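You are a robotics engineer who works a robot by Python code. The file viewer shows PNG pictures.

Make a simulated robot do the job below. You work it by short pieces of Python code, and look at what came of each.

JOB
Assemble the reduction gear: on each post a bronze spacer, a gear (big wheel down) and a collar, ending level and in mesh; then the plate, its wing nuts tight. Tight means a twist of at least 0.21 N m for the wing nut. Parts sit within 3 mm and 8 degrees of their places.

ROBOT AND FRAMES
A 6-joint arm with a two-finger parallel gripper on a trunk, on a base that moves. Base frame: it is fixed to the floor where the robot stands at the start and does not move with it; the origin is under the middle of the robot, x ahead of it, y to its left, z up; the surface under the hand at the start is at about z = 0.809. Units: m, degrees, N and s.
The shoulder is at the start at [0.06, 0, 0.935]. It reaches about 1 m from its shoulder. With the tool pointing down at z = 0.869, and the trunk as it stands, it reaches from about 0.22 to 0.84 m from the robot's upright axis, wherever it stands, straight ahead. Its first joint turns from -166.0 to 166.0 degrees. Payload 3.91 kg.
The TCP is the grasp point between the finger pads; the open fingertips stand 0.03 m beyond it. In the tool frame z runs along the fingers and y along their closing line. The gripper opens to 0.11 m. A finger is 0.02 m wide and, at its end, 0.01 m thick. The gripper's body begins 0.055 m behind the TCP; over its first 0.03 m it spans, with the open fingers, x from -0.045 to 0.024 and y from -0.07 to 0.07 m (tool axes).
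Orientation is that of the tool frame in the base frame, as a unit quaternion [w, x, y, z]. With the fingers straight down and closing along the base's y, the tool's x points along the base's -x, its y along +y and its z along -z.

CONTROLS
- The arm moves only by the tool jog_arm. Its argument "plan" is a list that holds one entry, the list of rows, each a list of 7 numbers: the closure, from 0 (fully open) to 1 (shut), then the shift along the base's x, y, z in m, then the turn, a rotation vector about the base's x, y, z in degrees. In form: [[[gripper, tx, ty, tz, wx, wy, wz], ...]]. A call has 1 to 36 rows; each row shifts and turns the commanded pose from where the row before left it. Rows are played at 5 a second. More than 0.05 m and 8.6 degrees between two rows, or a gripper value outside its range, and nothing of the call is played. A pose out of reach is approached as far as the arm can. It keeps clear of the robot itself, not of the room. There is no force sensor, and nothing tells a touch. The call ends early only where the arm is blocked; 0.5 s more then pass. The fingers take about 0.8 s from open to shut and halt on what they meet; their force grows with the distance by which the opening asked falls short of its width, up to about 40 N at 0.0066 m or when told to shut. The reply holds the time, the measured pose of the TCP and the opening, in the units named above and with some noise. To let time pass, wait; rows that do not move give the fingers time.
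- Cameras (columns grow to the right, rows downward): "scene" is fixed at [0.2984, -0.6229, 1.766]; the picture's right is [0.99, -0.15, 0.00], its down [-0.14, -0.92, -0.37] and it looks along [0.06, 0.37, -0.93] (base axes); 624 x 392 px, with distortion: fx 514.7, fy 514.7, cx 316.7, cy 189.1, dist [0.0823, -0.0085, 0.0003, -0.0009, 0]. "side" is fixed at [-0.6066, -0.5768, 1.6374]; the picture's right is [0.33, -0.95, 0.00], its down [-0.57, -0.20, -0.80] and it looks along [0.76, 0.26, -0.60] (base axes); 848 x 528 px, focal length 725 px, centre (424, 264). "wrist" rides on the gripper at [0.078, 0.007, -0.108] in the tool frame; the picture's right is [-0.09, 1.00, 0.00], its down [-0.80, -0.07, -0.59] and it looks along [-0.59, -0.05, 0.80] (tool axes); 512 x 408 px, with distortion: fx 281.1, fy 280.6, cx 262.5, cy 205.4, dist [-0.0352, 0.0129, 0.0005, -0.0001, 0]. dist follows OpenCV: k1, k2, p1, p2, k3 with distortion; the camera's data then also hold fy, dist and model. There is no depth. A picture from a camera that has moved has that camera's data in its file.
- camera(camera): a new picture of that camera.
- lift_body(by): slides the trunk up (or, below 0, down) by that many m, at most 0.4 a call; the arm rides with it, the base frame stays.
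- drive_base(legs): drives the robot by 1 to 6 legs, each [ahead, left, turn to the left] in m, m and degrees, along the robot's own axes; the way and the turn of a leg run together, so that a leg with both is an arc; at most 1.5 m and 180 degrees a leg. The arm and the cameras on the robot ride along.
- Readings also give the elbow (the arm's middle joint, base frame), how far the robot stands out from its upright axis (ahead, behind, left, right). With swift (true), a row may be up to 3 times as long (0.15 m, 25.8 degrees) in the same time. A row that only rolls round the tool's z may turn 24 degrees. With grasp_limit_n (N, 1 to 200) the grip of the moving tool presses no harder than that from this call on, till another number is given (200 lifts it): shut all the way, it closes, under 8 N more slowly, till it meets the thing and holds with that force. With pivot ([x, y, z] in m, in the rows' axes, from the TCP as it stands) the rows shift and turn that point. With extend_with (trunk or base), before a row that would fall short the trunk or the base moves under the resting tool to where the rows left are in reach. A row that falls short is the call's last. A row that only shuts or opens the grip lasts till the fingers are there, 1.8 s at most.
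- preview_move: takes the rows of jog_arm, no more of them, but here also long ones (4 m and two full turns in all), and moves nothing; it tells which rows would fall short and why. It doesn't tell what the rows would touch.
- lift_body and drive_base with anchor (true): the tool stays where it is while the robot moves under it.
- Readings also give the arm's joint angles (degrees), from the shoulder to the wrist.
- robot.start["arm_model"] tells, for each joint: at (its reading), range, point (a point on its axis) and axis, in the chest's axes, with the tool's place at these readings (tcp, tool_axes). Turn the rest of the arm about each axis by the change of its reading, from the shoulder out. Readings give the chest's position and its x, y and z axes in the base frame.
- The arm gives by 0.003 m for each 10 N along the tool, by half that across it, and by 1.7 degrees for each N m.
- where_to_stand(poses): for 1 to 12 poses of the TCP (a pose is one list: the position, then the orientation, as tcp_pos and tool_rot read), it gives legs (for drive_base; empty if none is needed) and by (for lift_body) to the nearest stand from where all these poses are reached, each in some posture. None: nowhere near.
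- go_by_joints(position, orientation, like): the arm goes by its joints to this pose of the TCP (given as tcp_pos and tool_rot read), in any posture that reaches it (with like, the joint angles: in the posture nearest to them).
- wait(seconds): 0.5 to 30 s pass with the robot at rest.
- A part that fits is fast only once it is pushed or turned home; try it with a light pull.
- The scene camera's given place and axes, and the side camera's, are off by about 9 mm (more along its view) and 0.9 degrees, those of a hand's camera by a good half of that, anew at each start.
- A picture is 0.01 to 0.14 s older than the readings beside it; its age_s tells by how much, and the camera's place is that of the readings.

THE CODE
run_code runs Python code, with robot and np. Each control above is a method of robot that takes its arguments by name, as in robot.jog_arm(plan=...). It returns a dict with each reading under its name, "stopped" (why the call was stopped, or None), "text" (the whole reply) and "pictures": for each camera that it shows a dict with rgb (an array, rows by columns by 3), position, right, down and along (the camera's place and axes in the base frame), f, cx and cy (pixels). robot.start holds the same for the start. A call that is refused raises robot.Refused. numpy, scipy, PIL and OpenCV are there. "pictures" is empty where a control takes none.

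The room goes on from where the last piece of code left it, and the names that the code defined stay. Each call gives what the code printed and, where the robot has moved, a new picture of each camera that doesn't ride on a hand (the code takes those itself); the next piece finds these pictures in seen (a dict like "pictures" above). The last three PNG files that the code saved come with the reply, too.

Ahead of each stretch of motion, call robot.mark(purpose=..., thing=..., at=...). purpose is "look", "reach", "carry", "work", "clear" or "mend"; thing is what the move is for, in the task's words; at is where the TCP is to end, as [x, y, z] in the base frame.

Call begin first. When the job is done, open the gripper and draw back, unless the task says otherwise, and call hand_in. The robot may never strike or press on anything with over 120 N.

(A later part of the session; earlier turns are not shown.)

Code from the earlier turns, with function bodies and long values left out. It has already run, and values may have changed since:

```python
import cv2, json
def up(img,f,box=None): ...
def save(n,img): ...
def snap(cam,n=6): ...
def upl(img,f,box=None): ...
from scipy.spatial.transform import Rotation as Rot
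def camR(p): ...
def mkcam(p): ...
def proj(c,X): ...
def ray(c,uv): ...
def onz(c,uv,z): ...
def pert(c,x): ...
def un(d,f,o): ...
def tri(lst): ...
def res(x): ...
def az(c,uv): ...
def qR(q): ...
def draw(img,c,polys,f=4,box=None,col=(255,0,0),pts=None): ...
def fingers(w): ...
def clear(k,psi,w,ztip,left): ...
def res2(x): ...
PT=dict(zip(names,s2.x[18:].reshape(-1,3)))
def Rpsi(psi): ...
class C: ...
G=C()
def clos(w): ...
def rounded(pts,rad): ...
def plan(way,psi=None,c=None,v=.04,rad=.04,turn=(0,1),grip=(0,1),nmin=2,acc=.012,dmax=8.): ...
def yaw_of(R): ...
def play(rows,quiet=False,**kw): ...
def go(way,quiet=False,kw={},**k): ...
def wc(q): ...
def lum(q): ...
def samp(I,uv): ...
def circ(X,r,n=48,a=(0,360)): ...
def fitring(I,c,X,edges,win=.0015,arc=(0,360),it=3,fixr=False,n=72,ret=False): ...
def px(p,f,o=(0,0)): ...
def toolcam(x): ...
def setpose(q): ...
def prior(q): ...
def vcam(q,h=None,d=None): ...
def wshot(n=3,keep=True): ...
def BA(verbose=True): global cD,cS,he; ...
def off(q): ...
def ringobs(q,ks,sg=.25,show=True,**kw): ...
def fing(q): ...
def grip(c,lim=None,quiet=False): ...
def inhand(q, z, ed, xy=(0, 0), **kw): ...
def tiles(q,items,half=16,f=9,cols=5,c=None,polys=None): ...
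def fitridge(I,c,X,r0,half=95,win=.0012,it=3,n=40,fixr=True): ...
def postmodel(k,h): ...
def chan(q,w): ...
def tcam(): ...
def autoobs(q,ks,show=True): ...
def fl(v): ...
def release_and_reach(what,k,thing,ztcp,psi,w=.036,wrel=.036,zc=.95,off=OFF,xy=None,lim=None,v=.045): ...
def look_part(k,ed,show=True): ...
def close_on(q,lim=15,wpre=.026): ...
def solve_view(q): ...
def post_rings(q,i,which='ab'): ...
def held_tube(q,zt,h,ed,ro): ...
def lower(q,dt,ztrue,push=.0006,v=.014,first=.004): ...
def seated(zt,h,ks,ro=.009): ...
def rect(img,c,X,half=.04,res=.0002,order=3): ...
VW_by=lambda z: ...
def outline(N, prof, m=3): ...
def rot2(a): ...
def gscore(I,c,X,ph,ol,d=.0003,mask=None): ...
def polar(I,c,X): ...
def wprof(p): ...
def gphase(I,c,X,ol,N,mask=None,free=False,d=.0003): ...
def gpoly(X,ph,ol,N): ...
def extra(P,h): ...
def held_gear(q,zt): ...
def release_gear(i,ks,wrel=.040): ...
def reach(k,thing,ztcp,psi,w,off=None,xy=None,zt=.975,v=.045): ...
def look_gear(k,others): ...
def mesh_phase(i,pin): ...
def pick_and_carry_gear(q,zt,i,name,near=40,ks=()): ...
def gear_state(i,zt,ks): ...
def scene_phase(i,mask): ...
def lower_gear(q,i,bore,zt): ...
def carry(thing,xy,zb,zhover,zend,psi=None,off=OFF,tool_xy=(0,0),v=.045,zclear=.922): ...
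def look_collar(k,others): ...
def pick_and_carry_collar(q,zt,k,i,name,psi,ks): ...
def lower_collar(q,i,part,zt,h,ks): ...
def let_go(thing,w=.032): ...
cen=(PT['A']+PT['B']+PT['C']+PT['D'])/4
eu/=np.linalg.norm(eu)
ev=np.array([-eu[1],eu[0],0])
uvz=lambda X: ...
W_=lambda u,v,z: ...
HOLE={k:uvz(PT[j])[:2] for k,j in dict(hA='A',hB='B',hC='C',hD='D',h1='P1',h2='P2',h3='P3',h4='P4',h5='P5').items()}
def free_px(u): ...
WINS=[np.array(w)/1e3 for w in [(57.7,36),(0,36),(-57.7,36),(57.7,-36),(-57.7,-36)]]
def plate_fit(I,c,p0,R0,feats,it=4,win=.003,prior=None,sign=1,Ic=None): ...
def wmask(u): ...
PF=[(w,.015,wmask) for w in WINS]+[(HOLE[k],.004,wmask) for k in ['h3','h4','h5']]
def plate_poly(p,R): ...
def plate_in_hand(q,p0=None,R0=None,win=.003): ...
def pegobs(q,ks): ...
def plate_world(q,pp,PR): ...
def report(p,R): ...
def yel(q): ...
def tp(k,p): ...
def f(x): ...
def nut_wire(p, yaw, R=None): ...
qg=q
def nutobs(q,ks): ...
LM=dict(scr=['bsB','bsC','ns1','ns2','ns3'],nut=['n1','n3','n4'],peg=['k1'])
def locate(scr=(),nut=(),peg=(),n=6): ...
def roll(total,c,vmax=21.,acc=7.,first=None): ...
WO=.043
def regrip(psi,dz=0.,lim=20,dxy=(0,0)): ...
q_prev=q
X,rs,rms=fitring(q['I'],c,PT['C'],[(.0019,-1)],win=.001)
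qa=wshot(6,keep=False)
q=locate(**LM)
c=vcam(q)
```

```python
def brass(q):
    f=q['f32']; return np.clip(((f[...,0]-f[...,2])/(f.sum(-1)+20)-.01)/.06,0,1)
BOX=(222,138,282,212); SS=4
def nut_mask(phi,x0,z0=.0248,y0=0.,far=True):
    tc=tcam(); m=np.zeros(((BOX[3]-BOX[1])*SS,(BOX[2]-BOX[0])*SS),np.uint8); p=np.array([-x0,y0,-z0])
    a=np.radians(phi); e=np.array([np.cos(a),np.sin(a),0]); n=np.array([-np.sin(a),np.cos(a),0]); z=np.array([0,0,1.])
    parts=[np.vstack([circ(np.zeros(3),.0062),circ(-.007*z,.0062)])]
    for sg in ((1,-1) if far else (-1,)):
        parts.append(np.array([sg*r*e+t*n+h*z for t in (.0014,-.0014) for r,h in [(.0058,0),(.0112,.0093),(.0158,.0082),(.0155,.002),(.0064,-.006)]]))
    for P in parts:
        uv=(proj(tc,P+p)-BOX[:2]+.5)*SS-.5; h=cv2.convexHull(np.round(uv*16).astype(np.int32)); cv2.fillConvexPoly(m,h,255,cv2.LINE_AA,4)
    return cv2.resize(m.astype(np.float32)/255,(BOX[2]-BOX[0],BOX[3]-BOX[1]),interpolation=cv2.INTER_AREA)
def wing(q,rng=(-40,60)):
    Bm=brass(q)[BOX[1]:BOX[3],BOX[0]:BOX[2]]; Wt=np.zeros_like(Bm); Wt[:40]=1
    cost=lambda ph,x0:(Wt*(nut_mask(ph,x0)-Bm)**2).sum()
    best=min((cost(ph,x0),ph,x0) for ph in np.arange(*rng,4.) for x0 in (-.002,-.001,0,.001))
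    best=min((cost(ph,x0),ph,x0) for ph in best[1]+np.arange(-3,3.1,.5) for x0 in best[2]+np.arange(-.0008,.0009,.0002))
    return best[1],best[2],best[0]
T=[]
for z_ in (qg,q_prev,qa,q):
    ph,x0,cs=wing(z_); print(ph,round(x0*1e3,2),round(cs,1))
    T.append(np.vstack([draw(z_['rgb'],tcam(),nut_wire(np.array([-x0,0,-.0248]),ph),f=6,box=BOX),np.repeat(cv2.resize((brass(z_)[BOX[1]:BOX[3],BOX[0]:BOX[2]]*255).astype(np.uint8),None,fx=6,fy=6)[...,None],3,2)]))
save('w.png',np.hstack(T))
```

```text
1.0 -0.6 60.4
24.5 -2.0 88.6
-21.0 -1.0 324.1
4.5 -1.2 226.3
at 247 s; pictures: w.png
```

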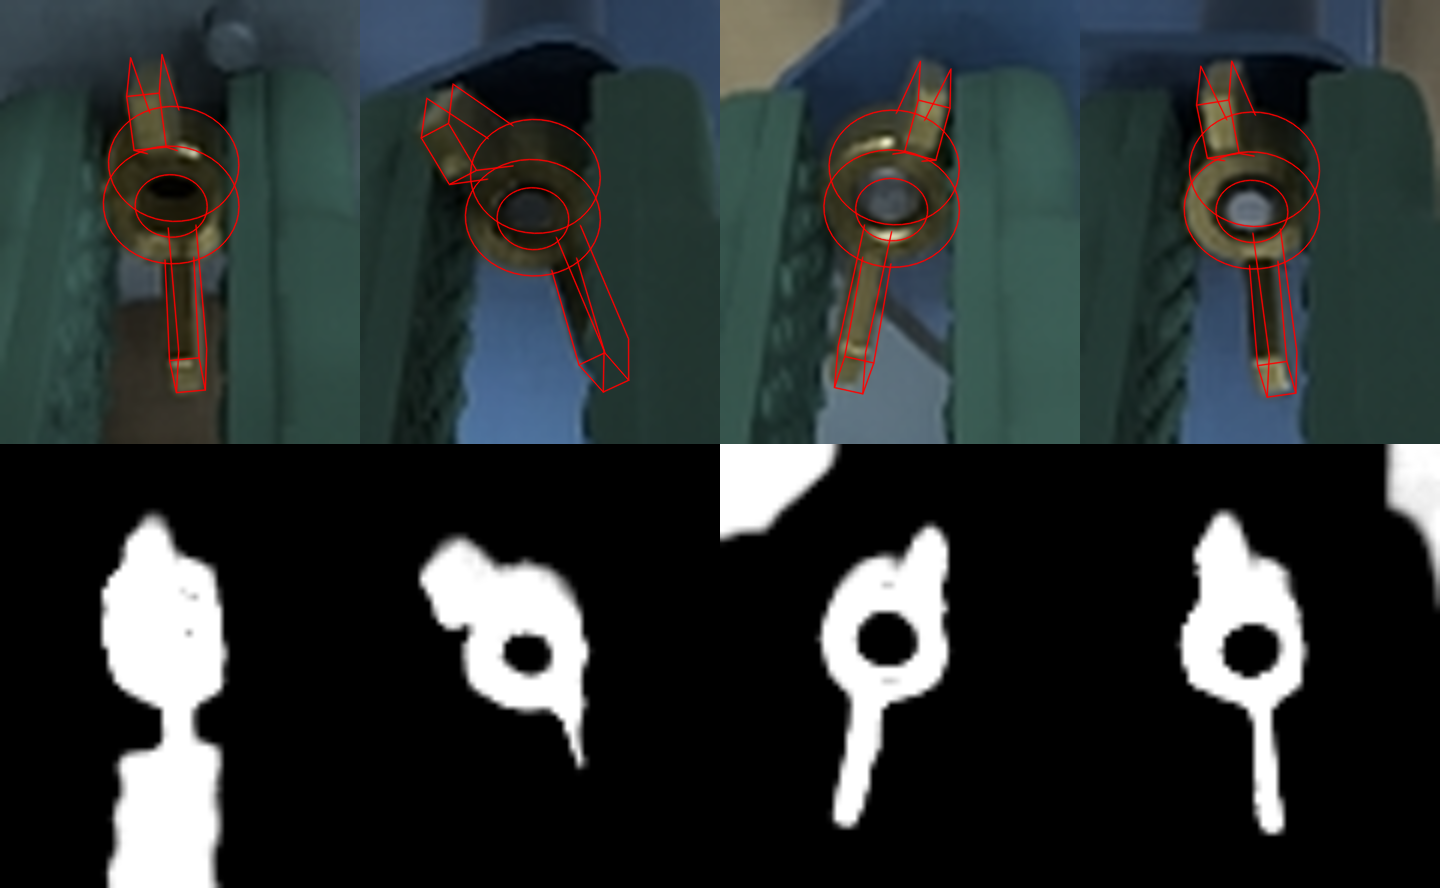

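```python
regrip(-42.,0.,lim=10)
SH=[]
def chk(n=4):
    q=wshot(n,keep=False); ph,x0,cs=wing(q); q['ph']=ph; q['x0']=x0; SH.append(q)
    print('   psi %.1f wing %.1f x0 %.1f w %.4f yaw err %.2f / %.2f  z %.4f'%(G.psi,ph,x0*1e3,G.last['width'],G.rerr[2],Rot.from_matrix(q['Rt']@Rpsi(G.psi).T).as_rotvec(degrees=True)[2],(q['pt'][2]+q['tcp'][2])/2)); return q
def strip(L,f=5): 
    T=[draw(z_['rgb'],tcam(),nut_wire(np.array([-z_['x0'],0,-.0248]),z_['ph'])[3:],f=f,box=BOX) for z_ in L]; U=[upl(z_['rgb'],f,BOX) for z_ in L]; return np.vstack([np.hstack(T),np.hstack(U)])
q=chk(); ph0=q['ph']
for i in range(4):
    play(roll(-45.25,1.,vmax=22,acc=12),quiet=True); q=chk()
    if q['ph']-ph0>8: break
save('w.png',strip(SH))
```

```text
t 252.1 n 12 cmd [ 0.2414 -0.3714  0.9212] -42.0 err mm [ 2.91 -2.16 -2.3 ] rot [ 0.19  0.17 -0.09] w 0.012 j [54.8, 23.3, 0.0, 96.9, -0.1, 60.0, -12.7] chest z 0.9345 
   psi -42.0 wing 5.0 x0 -2.8 w 0.0120 yaw err -0.09 / -0.21  z 0.9196
   psi -87.2 wing 5.5 x0 -2.8 w 0.0120 yaw err -0.16 / -0.24  z 0.9197
   psi -132.5 wing 5.0 x0 -2.8 w 0.0120 yaw err -0.21 / -0.31  z 0.9207
   psi -177.8 wing 4.5 x0 -2.4 w 0.0120 yaw err 0.16 / -0.13  z 0.9213
   psi -223.0 wing 4.5 x0 -1.2 w 0.0120 yaw err 0.18 / -0.00  z 0.9211
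at 256 s; pictures: scene, side, w.png
```

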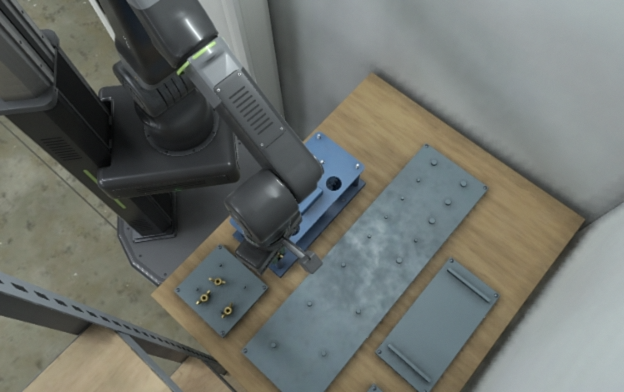

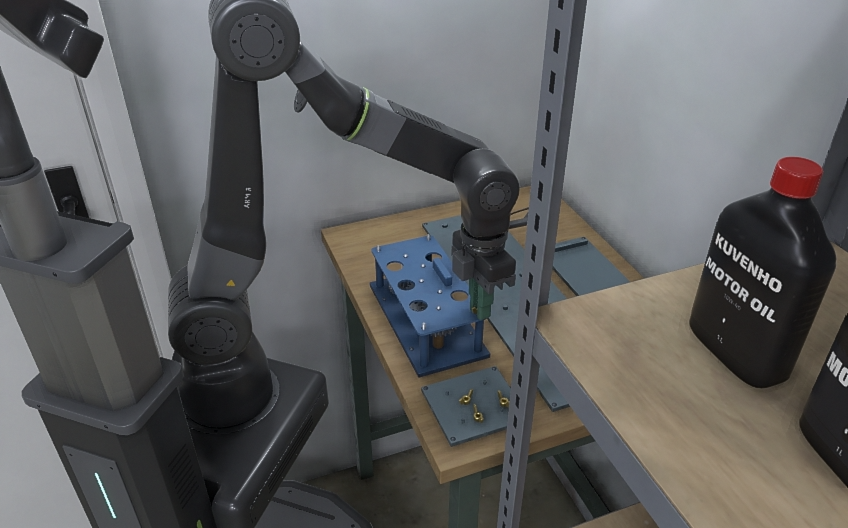

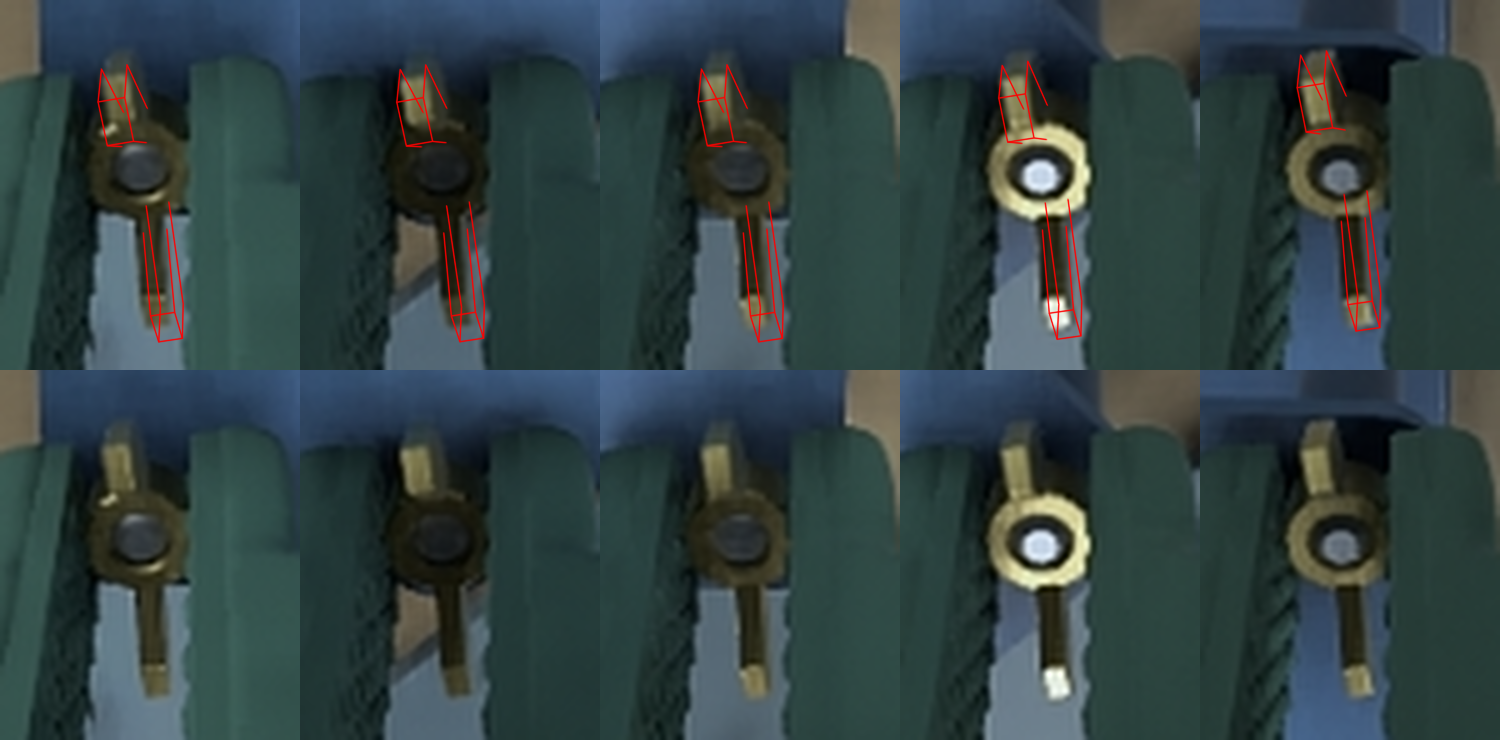

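```python
def wing(q,rng=(-40,60)):
    Bm=brass(q)[BOX[1]:BOX[3],BOX[0]:BOX[2]]; Wt=np.zeros_like(Bm); Wt[:32]=1; Wt[32:46,10:19]=1
    yy,xx=np.mgrid[:Bm.shape[0],:Bm.shape[1]]; Wt[np.hypot(xx-28,yy-33.5)<8]=0; Wt[:,44:]=0
    cost=lambda ph,x0:(Wt*(nut_mask(ph,x0,y0=.0003)-Bm)**2).sum()
    best=min((cost(ph,x0),ph,x0) for ph in np.arange(*rng,4.) for x0 in (-.002,-.001,0,.001))
    best=min((cost(ph,x0),ph,x0) for ph in best[1]+np.arange(-3,3.1,.5) for x0 in best[2]+np.arange(-.0008,.0009,.0002))
    return best[1],best[2],best[0]
print([np.round(wing(z_)[:2],4) for z_ in [qg,q_prev,qa]+SH])
q=locate(**LM,n=12); c=vcam(q)
def tipvshub(q):
    tc=tcam(); X0=np.array([.0005,0,-.0248])
    Xh,rs,_=fitring(q['I'],tc,X0,[(.0062,-1)],win=.0015,arc=(-60,120)); Xb,rb,_=fitring(brass(q)*100,tc,X0,[(.0035,1)],win=.0012); Xt,rt,_=fitring(q['I'],tc,X0+[.0007,0,0],[(.002,-1)],win=.0012)
    print(np.round(np.r_[Xh[:2],rs,Xb[:2],rb,Xt[:2],rt]*1e3,2)); return [circ(Xh,rs[0]),circ(Xb,rb[0]),circ(Xt,rt[0])]
pl=tipvshub(q); save('w2.png',np.hstack([draw(q['rgb'],tcam(),p_,f=12,box=(220,135,285,210)) for p_ in (pl,[])]))
save('w.png',upl(SH[1]['rgb'],2))
```

```text
[array([ 2.5  , -0.001]), array([25.5   , -0.0022]), array([-20.   ,  -0.001]), array([ 6.    , -0.0028]), array([ 7.    , -0.0028]), array([ 6.5   , -0.0028]), array([ 6.    , -0.0026]), array([ 6.    , -0.0014])]
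['bsB', 'bsC', 'ns1', 'ns2', 'ns3', 'n1', 'n3', 'n4'] view rms 0.25 true-cmd [ 1.11 -1.1  -1.24] -tcp [ 0.    0.25 -1.04] rot [-0.1   0.13 -0.04]
[-0.02 -0.2   6.6   0.61 -0.11  2.98  1.3  -0.27  2.12]
at 256 s; pictures: w2.png, w.png
```

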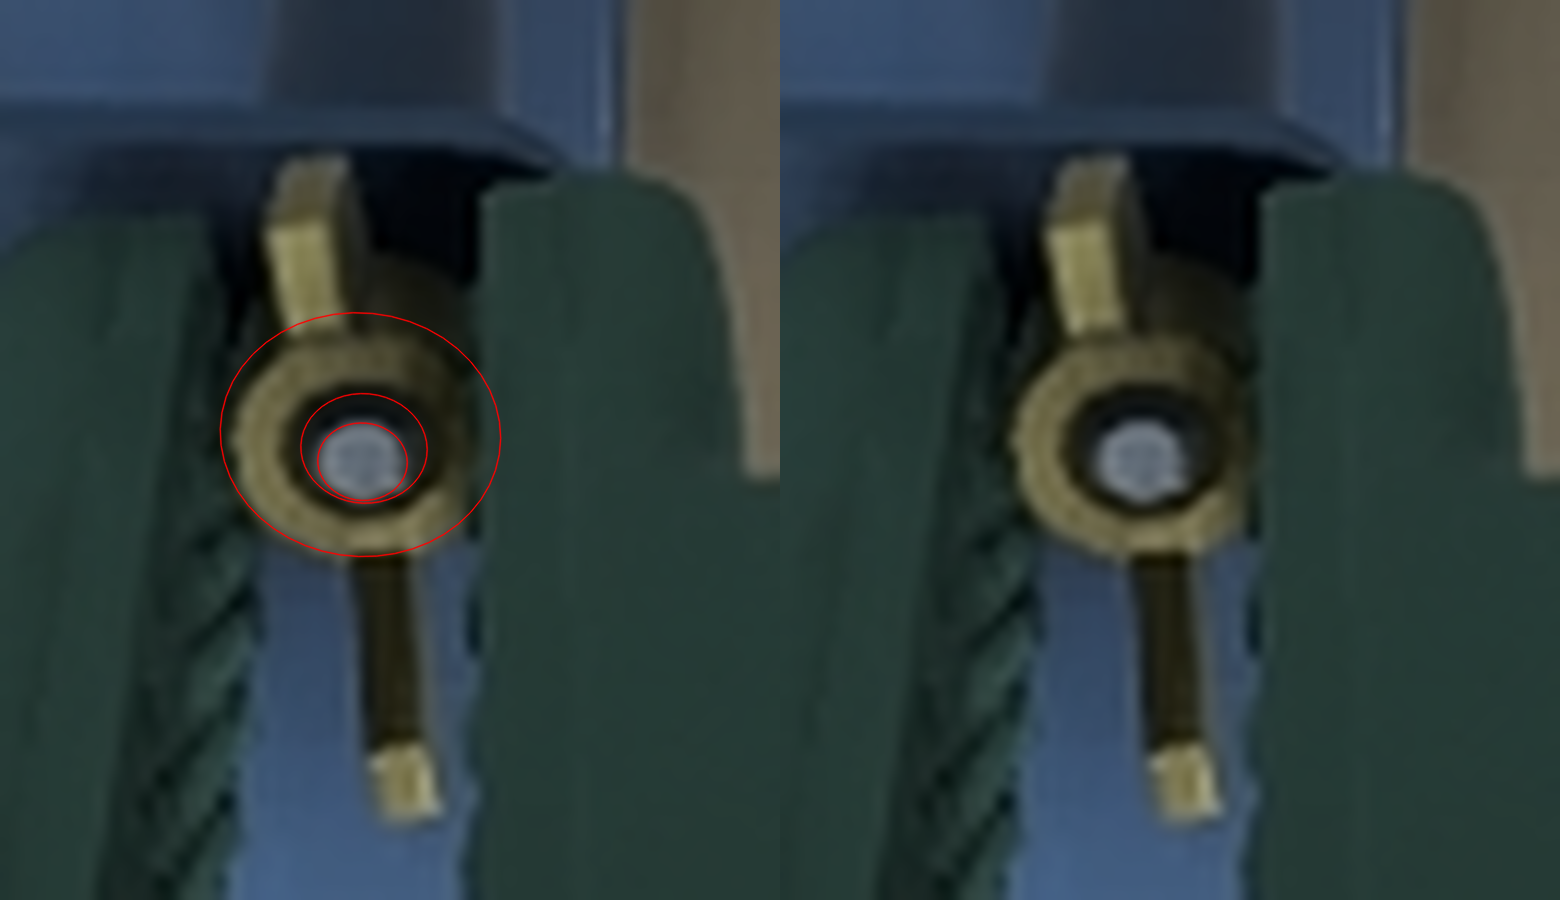

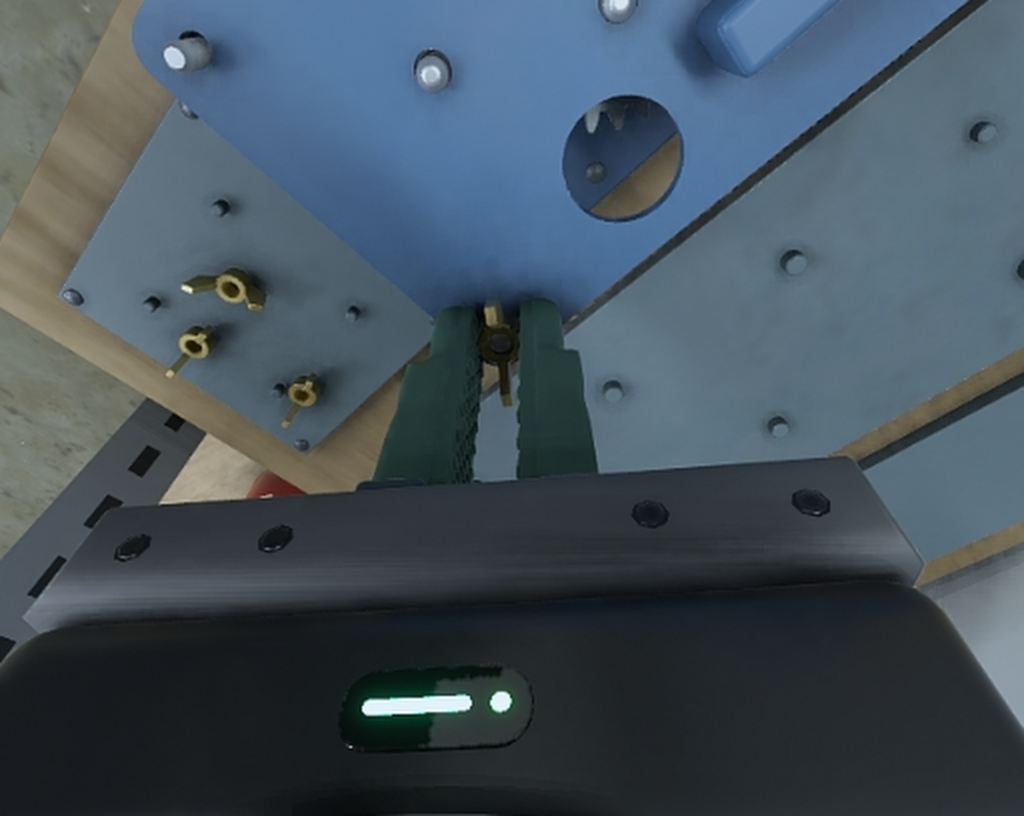

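```python
def wing(q,rng=(-40,60)):
    Bm=brass(q)[BOX[1]:BOX[3],BOX[0]:BOX[2]]; Wt=np.zeros_like(Bm); Wt[:40]=1; Wt[:,44:]=0
    yy,xx=np.mgrid[:Bm.shape[0],:Bm.shape[1]]; Wt[np.hypot(xx-28,yy-33.5)<7]=0
    cost=lambda ph,x0:(Wt*(nut_mask(ph,x0,y0=-.0003)-Bm)**2).sum()
    best=min((cost(ph,x0),ph,x0) for ph in np.arange(*rng,4.) for x0 in (-.0015,-.0007))
    best=min((cost(ph,x0),ph,x0) for ph in best[1]+np.arange(-3,3.1,.5) for x0 in best[2]+np.arange(-.0004,.0005,.0002))
    return best[1],best[2],best[0]
print([np.round(wing(z_)[:2],4) for z_ in [qg,q_prev,qa]+SH])
regrip(-42.,0.,lim=10)
SH=[]; q=chk(); ph0=q['ph']
for i in range(4):
    play(roll(-45.,1.,vmax=22,acc=12),quiet=True); q=chk()
    if q['ph']-ph0>5: break
save('w.png',strip(SH))
```

```text
[array([ 0.    , -0.0005]), array([23.5   , -0.0019]), array([-22.    ,  -0.0013]), array([ 3.    , -0.0019]), array([ 4.5   , -0.0019]), array([ 3.5   , -0.0019]), array([ 3.5   , -0.0019]), array([ 3.5   , -0.0013])]
t 261.2 n 12 cmd [ 0.2414 -0.3714  0.9212] -42.0 err mm [ 1.41 -2.06 -0.5 ] rot [0.19 0.17 0.27] w 0.012 j [54.9, 23.2, 0.0, 96.8, 0.1, 60.1, -13.3] chest z 0.9345 
   psi -42.0 wing 2.0 x0 -1.9 w 0.0120 yaw err 0.27 / 0.15  z 0.9210
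   psi -87.0 wing 3.0 x0 -1.9 w 0.0120 yaw err -0.08 / -0.21  z 0.9212
   psi -132.0 wing 3.0 x0 -1.9 w 0.0120 yaw err -0.10 / -0.24  z 0.9211
   psi -177.0 wing 2.5 x0 -1.5 w 0.0120 yaw err 0.09 / 0.01  z 0.9214
   psi -222.0 wing 1.5 x0 -0.5 w 0.0120 yaw err 0.06 / -0.10  z 0.9214
at 265 s; pictures: scene, side, w.png
```

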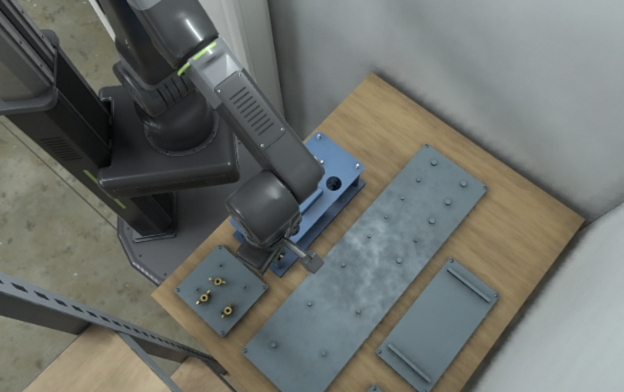

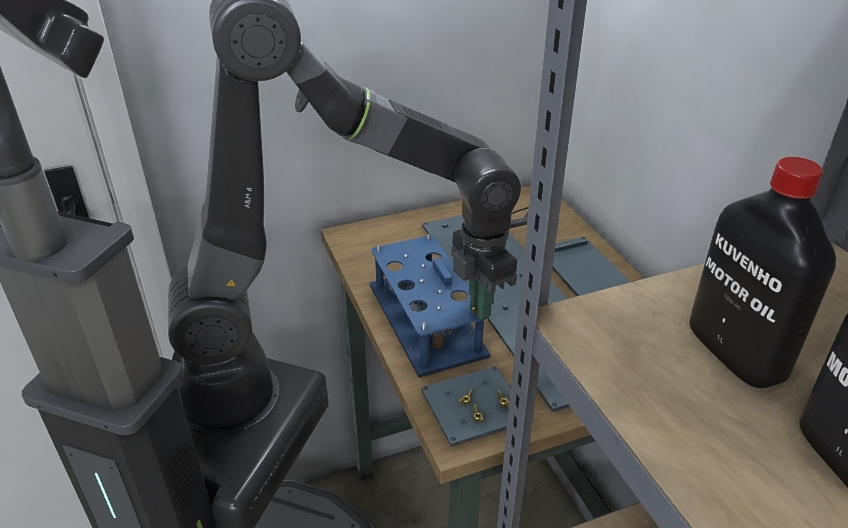

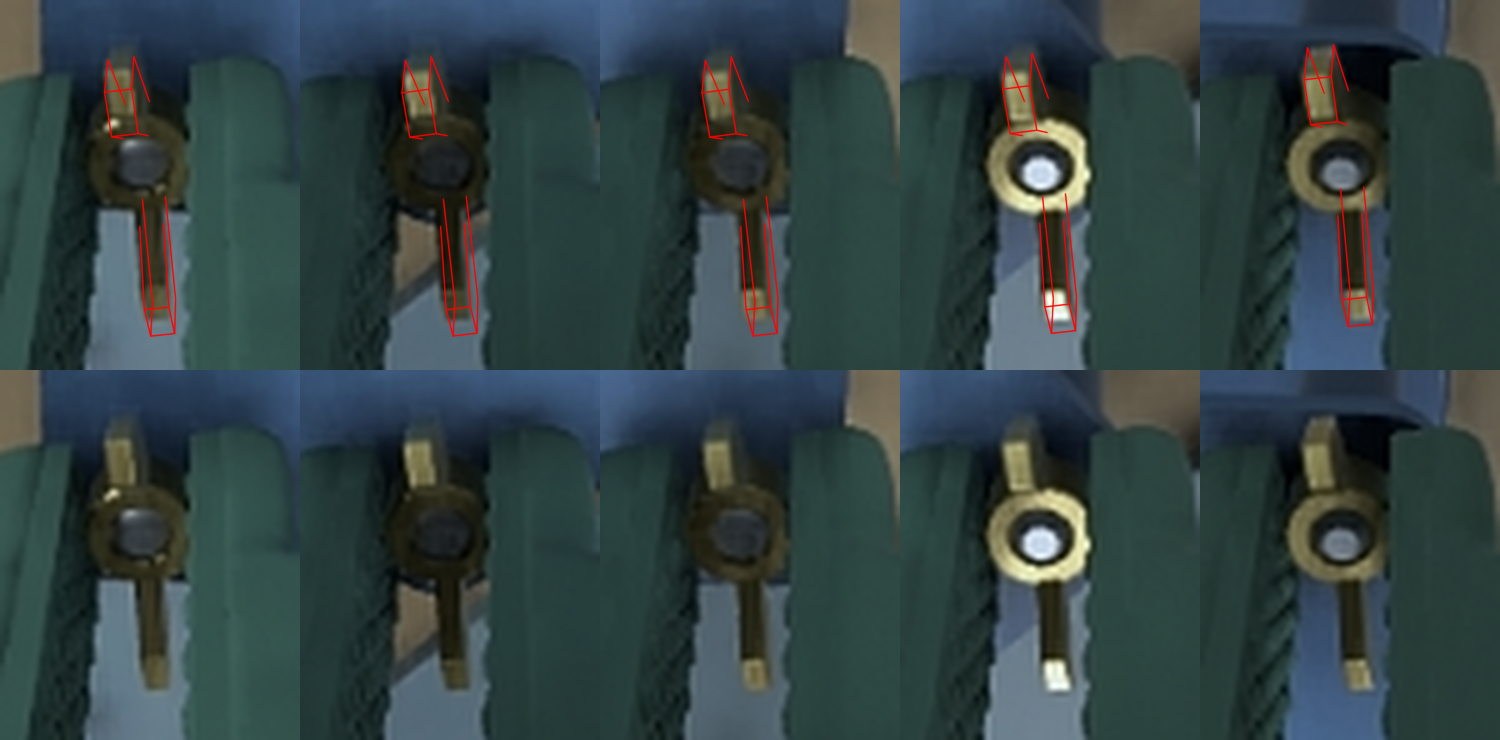

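```python
q=locate(**LM,n=12); c=vcam(q)
pl=tipvshub(q); save('w2.png',np.hstack([draw(q['rgb'],tcam(),p_,f=12,box=(220,135,285,210)) for p_ in (pl,[])]))
# plate pose from the view that showed four windows
qq=qa; 
pl=autoobs(qq,['ns2','ts1','ts2','ts3'])+pegobs(qq,['k1','k5','k6'])
cc=vcam(qq)
for k in ['D','P5','P4','P3']:
    X,rs,rms=fitring(qq['I'],cc,PT[k],[(.002,-1)],win=.0012); print(k,np.round((X-PT[k])*1e3,2),rs); pl.append(circ(X,rs[0]))
    if k=='D': qq['o'][k]=(proj(cc,X),.25)
solve_view(qq); cc=vcam(qq)
ft=[(w_,.015,lambda u:u[1]<228 or u[0]>465) for w_ in [WINS[2],WINS[1],WINS[4],WINS[0]]]
Ru=np.c_[np.r_[eu[:2],0],np.r_[ev[:2],0],[0,0,1.]]
p_,R_,rms,sd=plate_fit(qq['I'],cc,np.r_[cen[:2],.8878],Ru,ft,win=.002,sign=0,prior=np.array([.002,.002,.002,.001,.001,.004])); print(p_,rms,np.round(sd*1e3,2)); report(p_,R_)
save('w.png',draw(qq['rgb'],cc,pl+[circ(np.r_[w_,0],.015)@R_.T+p_ for w_ in WINS],f=3,box=(0,0,512,300)))
```

```text
['bsB', 'bsC', 'ns1', 'ns2', 'ns3', 'n1', 'n3', 'n4'] view rms 0.39 true-cmd [ 1.12 -0.97 -0.54] -tcp [ 0.01  0.49 -0.64] rot [0.1  0.19 0.09]
[-0.62 -0.29  6.39 -0.02  0.12  3.07  0.96 -0.2   2.05]
ns2 [4.01] 0.082 [-0.04 -0.03  0.  ]
ts3 [4.12] 0.058 [-0.1  -0.33  0.  ]
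D [-0.11  0.4   0.  ] [0.002]
P5 [0.3  0.46 0.  ] [0.0017]
P4 [0.71 0.57 0.  ] [0.0018]
P3 [0.92 0.83 0.  ] [0.0019]
view rms 0.02 true-cmd [ 1.73 -1.06 -0.89] -tcp [-0.68  1.   -0.29] rot [-0.03  0.06  0.  ]
[ 0.2966 -0.2633  0.8876] 0.05137204865832989 [0.04 0.04 0.05 0.5  0.71 0.33]
   hA hole-stud (u,v) mm [ 0.57 -0.8 ] top z 0.8879
   hB hole-stud (u,v) mm [-0.04 -0.77] top z 0.8880
   hC hole-stud (u,v) mm [0.06 0.64] top z 0.8874
   hD hole-stud (u,v) mm [0.65 0.62] top z 0.8872
at 265 s; pictures: w2.png, w.png
```

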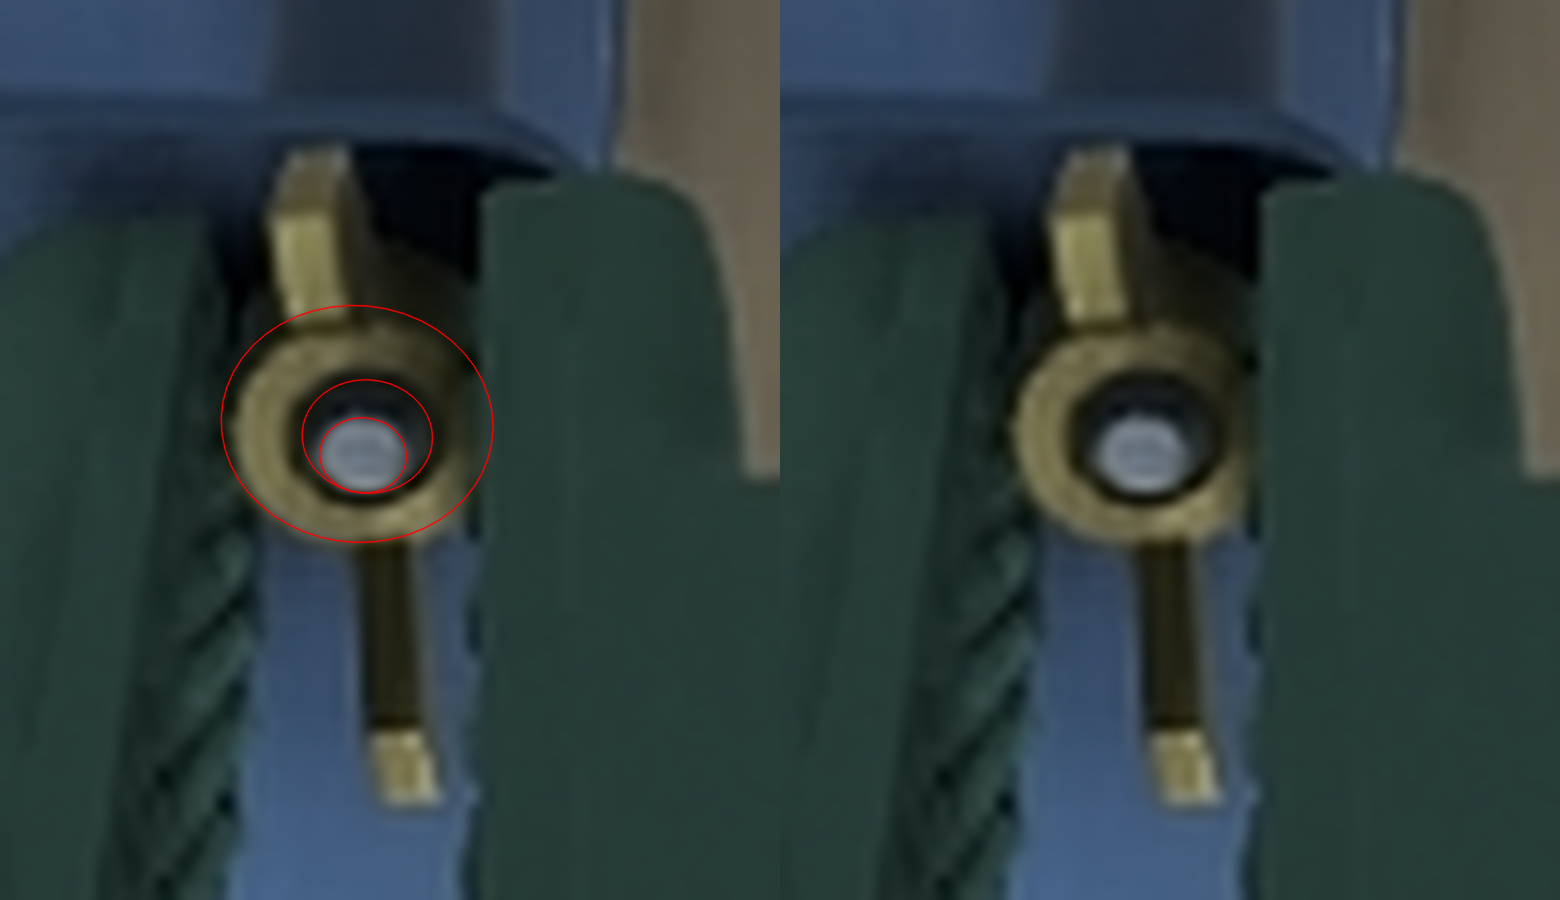

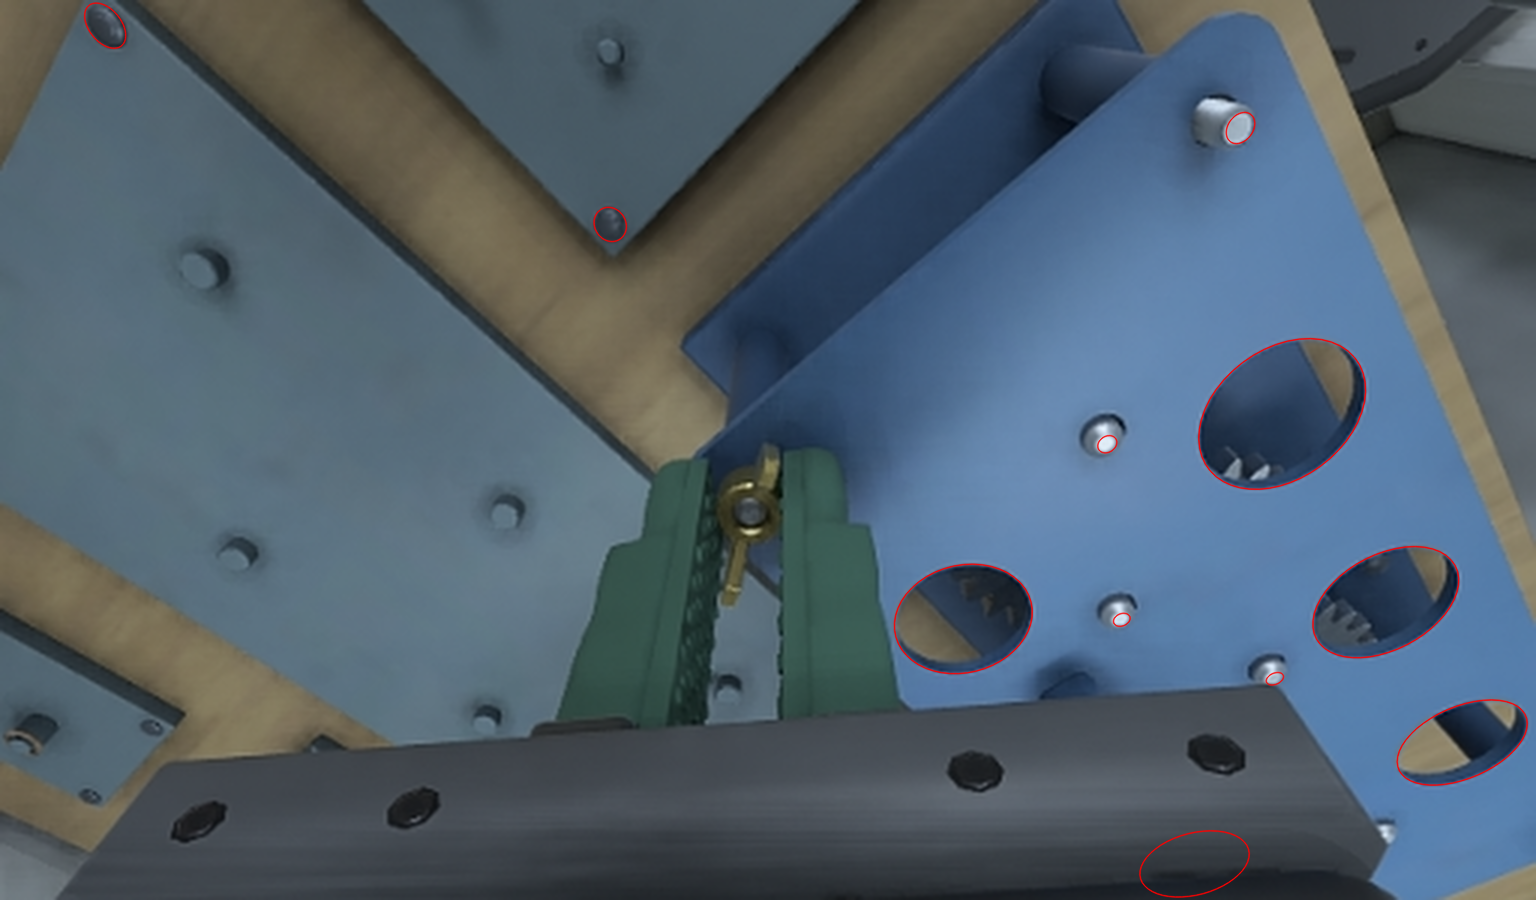

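```python
regrip(-42.,-.0004,lim=10)
SH=[]; q=chk(); ph0=q['ph']
for i in range(4):
    play(roll(-45.,1.,vmax=22,acc=12),quiet=True); q=chk()
    if q['ph']-ph0>5: break
save('w.png',strip(SH))
```

```text
t 270.1 n 12 cmd [ 0.2414 -0.3714  0.9208] -42.0 err mm [ 1.31 -2.36 -0.9 ] rot [ 0.43 -0.16  0.06] w 0.012 j [55.0, 23.3, 0.0, 96.8, 0.2, 60.1, -13.1] chest z 0.9345 
   psi -42.0 wing 3.0 x0 -1.9 w 0.0120 yaw err 0.06 / -0.04  z 0.9207
   psi -87.0 wing 3.0 x0 -1.9 w 0.0120 yaw err -0.08 / -0.09  z 0.9199
   psi -132.0 wing 3.5 x0 -1.9 w 0.0120 yaw err 0.16 / 0.00  z 0.9194
   psi -177.0 wing 3.0 x0 -1.7 w 0.0120 yaw err -0.02 / -0.10  z 0.9200
   psi -222.0 wing 3.0 x0 -0.9 w 0.0120 yaw err 0.16 / -0.07  z 0.9199
at 274 s; pictures: scene, side, w.png
```

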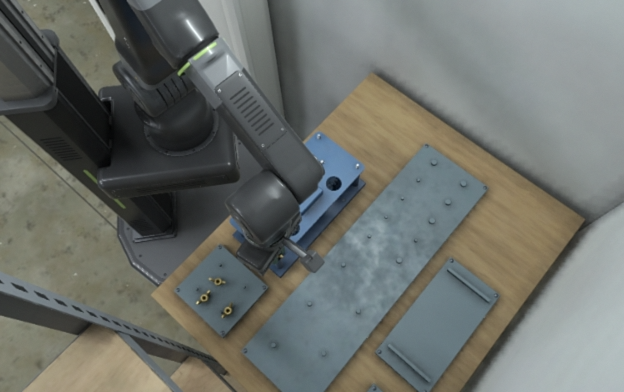

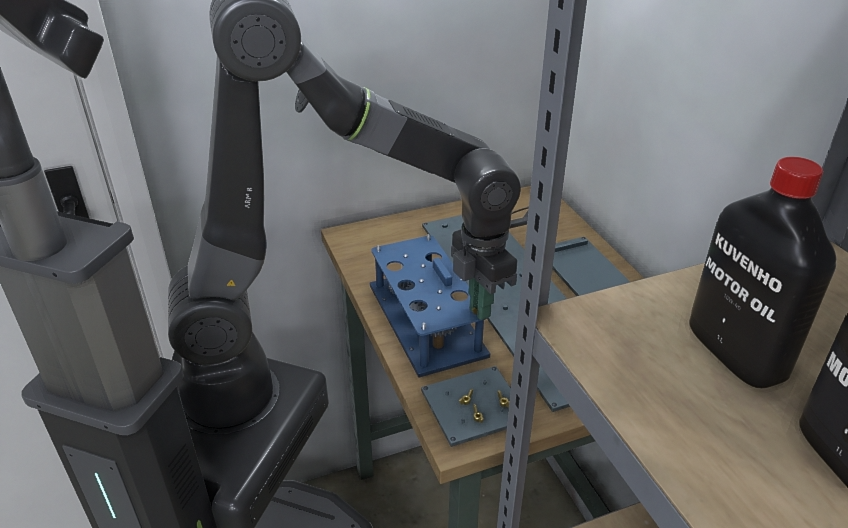

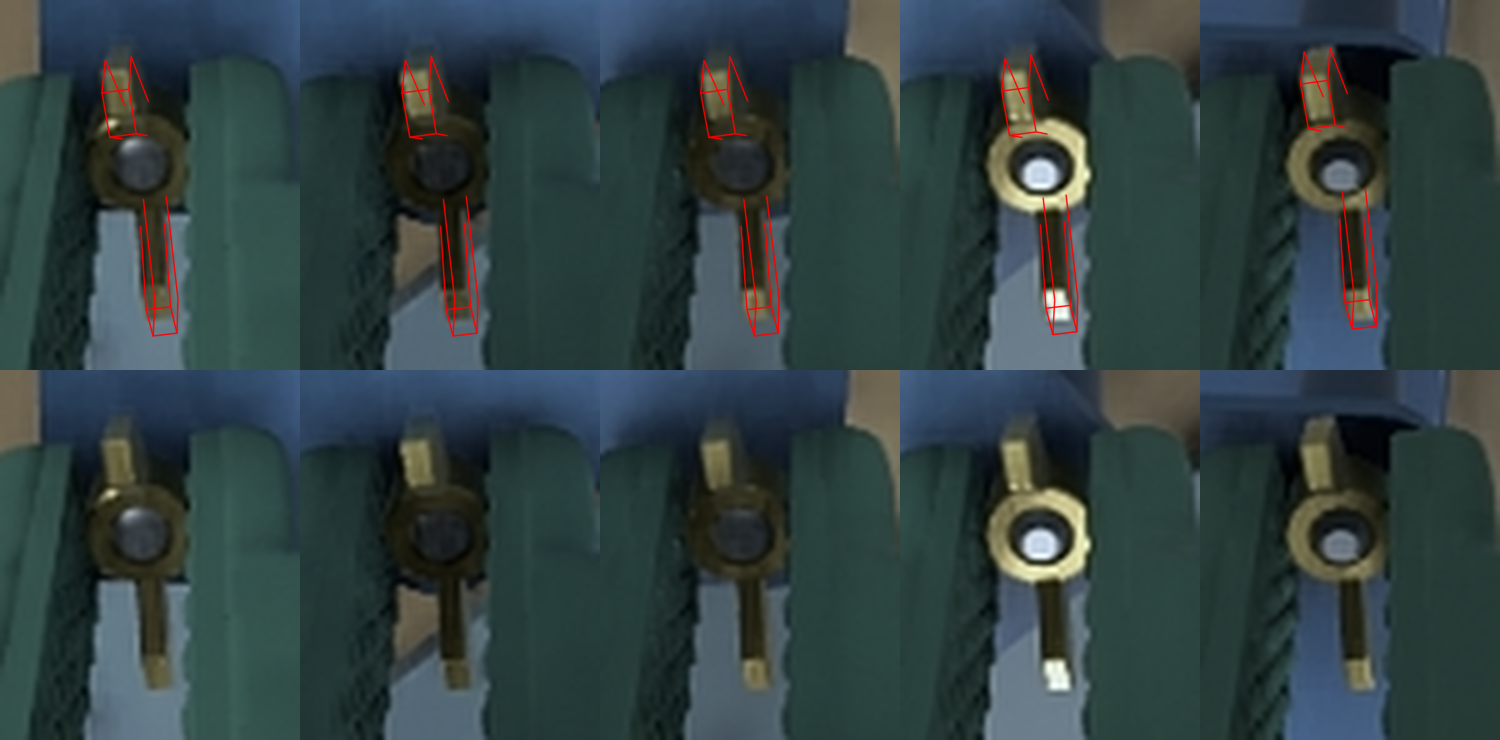

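```python
q_b=q0_=q
q=locate(**LM,n=12); c=vcam(q)
pl=tipvshub(q); save('w2.png',np.hstack([draw(q['rgb'],tcam(),p_,f=12,box=(220,135,285,210)) for p_ in (pl,[])]))
d=snap('side',10); save('d.png',upl(d['rgb'],14,(450,280,515,345)))
```

```text
['bsB', 'bsC', 'ns1', 'ns2', 'ns3', 'n1', 'n3', 'n4'] view rms 0.19 true-cmd [ 1.05 -0.84 -0.67] -tcp [0.45 0.81 0.73] rot [0.14 0.33 0.02]
[-0.59 -0.18  6.42  0.05  0.09  3.17  1.11 -0.3   2.  ]
at 274 s; pictures: w2.png, d.png
```

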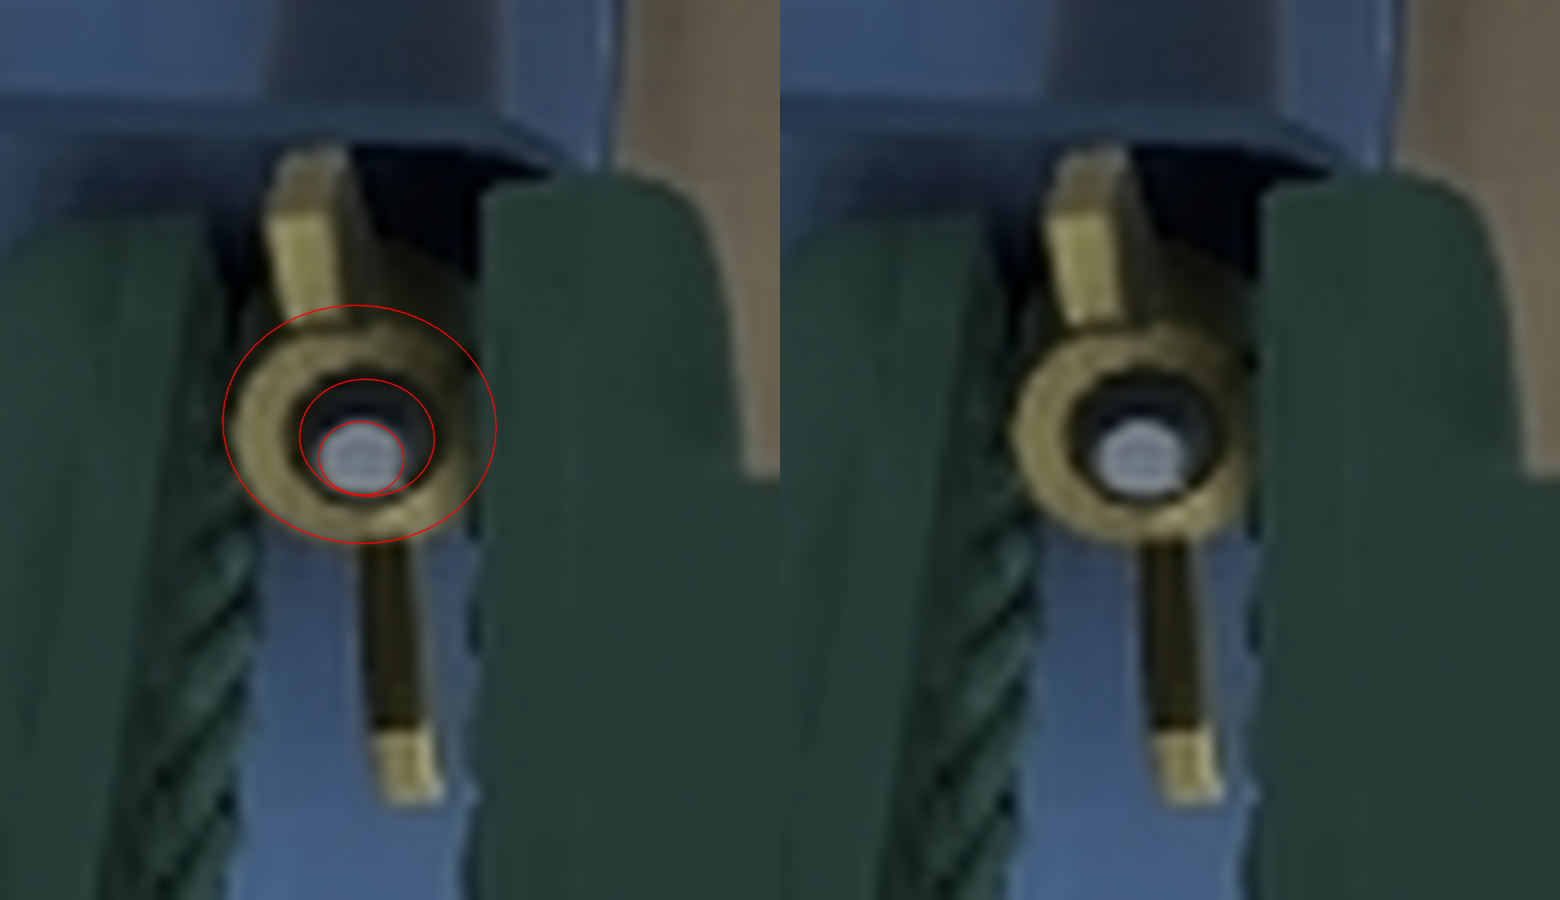

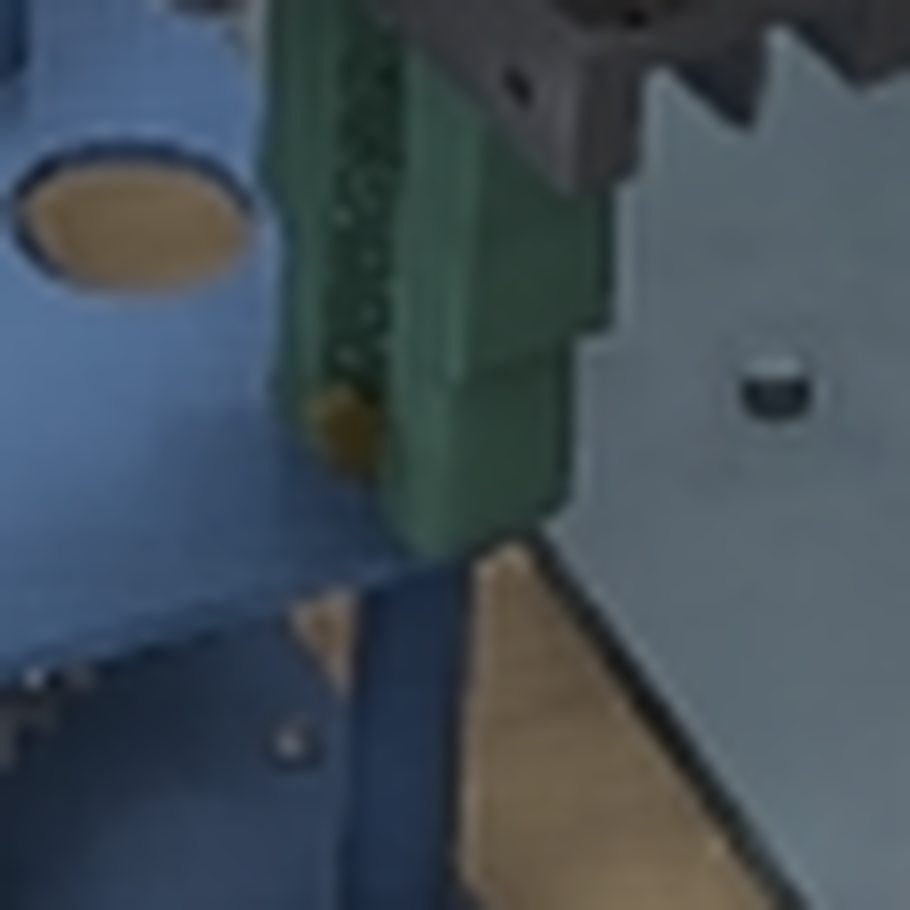

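```python
regrip(-42.,0.,lim=10)
SH=[]; q=chk(); ph0=q['ph']
for i in range(4):
    play(roll(-45.,1.,vmax=22,acc=12),quiet=True); q=chk()
    if q['ph']-ph0>4: break
save('w.png',strip(SH))
```

```text
t 278.7 n 12 cmd [ 0.2414 -0.3714  0.9208] -42.0 err mm [ 2.31 -2.96 -0.9 ] rot [ 0.23  0.28 -0.05] w 0.012 j [54.8, 23.3, 0.0, 96.9, -0.2, 60.1, -12.7] chest z 0.9345 
   psi -42.0 wing 3.0 x0 -1.9 w 0.0120 yaw err -0.05 / -0.13  z 0.9206
   psi -87.0 wing 23.0 x0 -1.5 w 0.0125 yaw err 0.08 / -0.08  z 0.9202
at 280 s; pictures: scene, side, w.png
```

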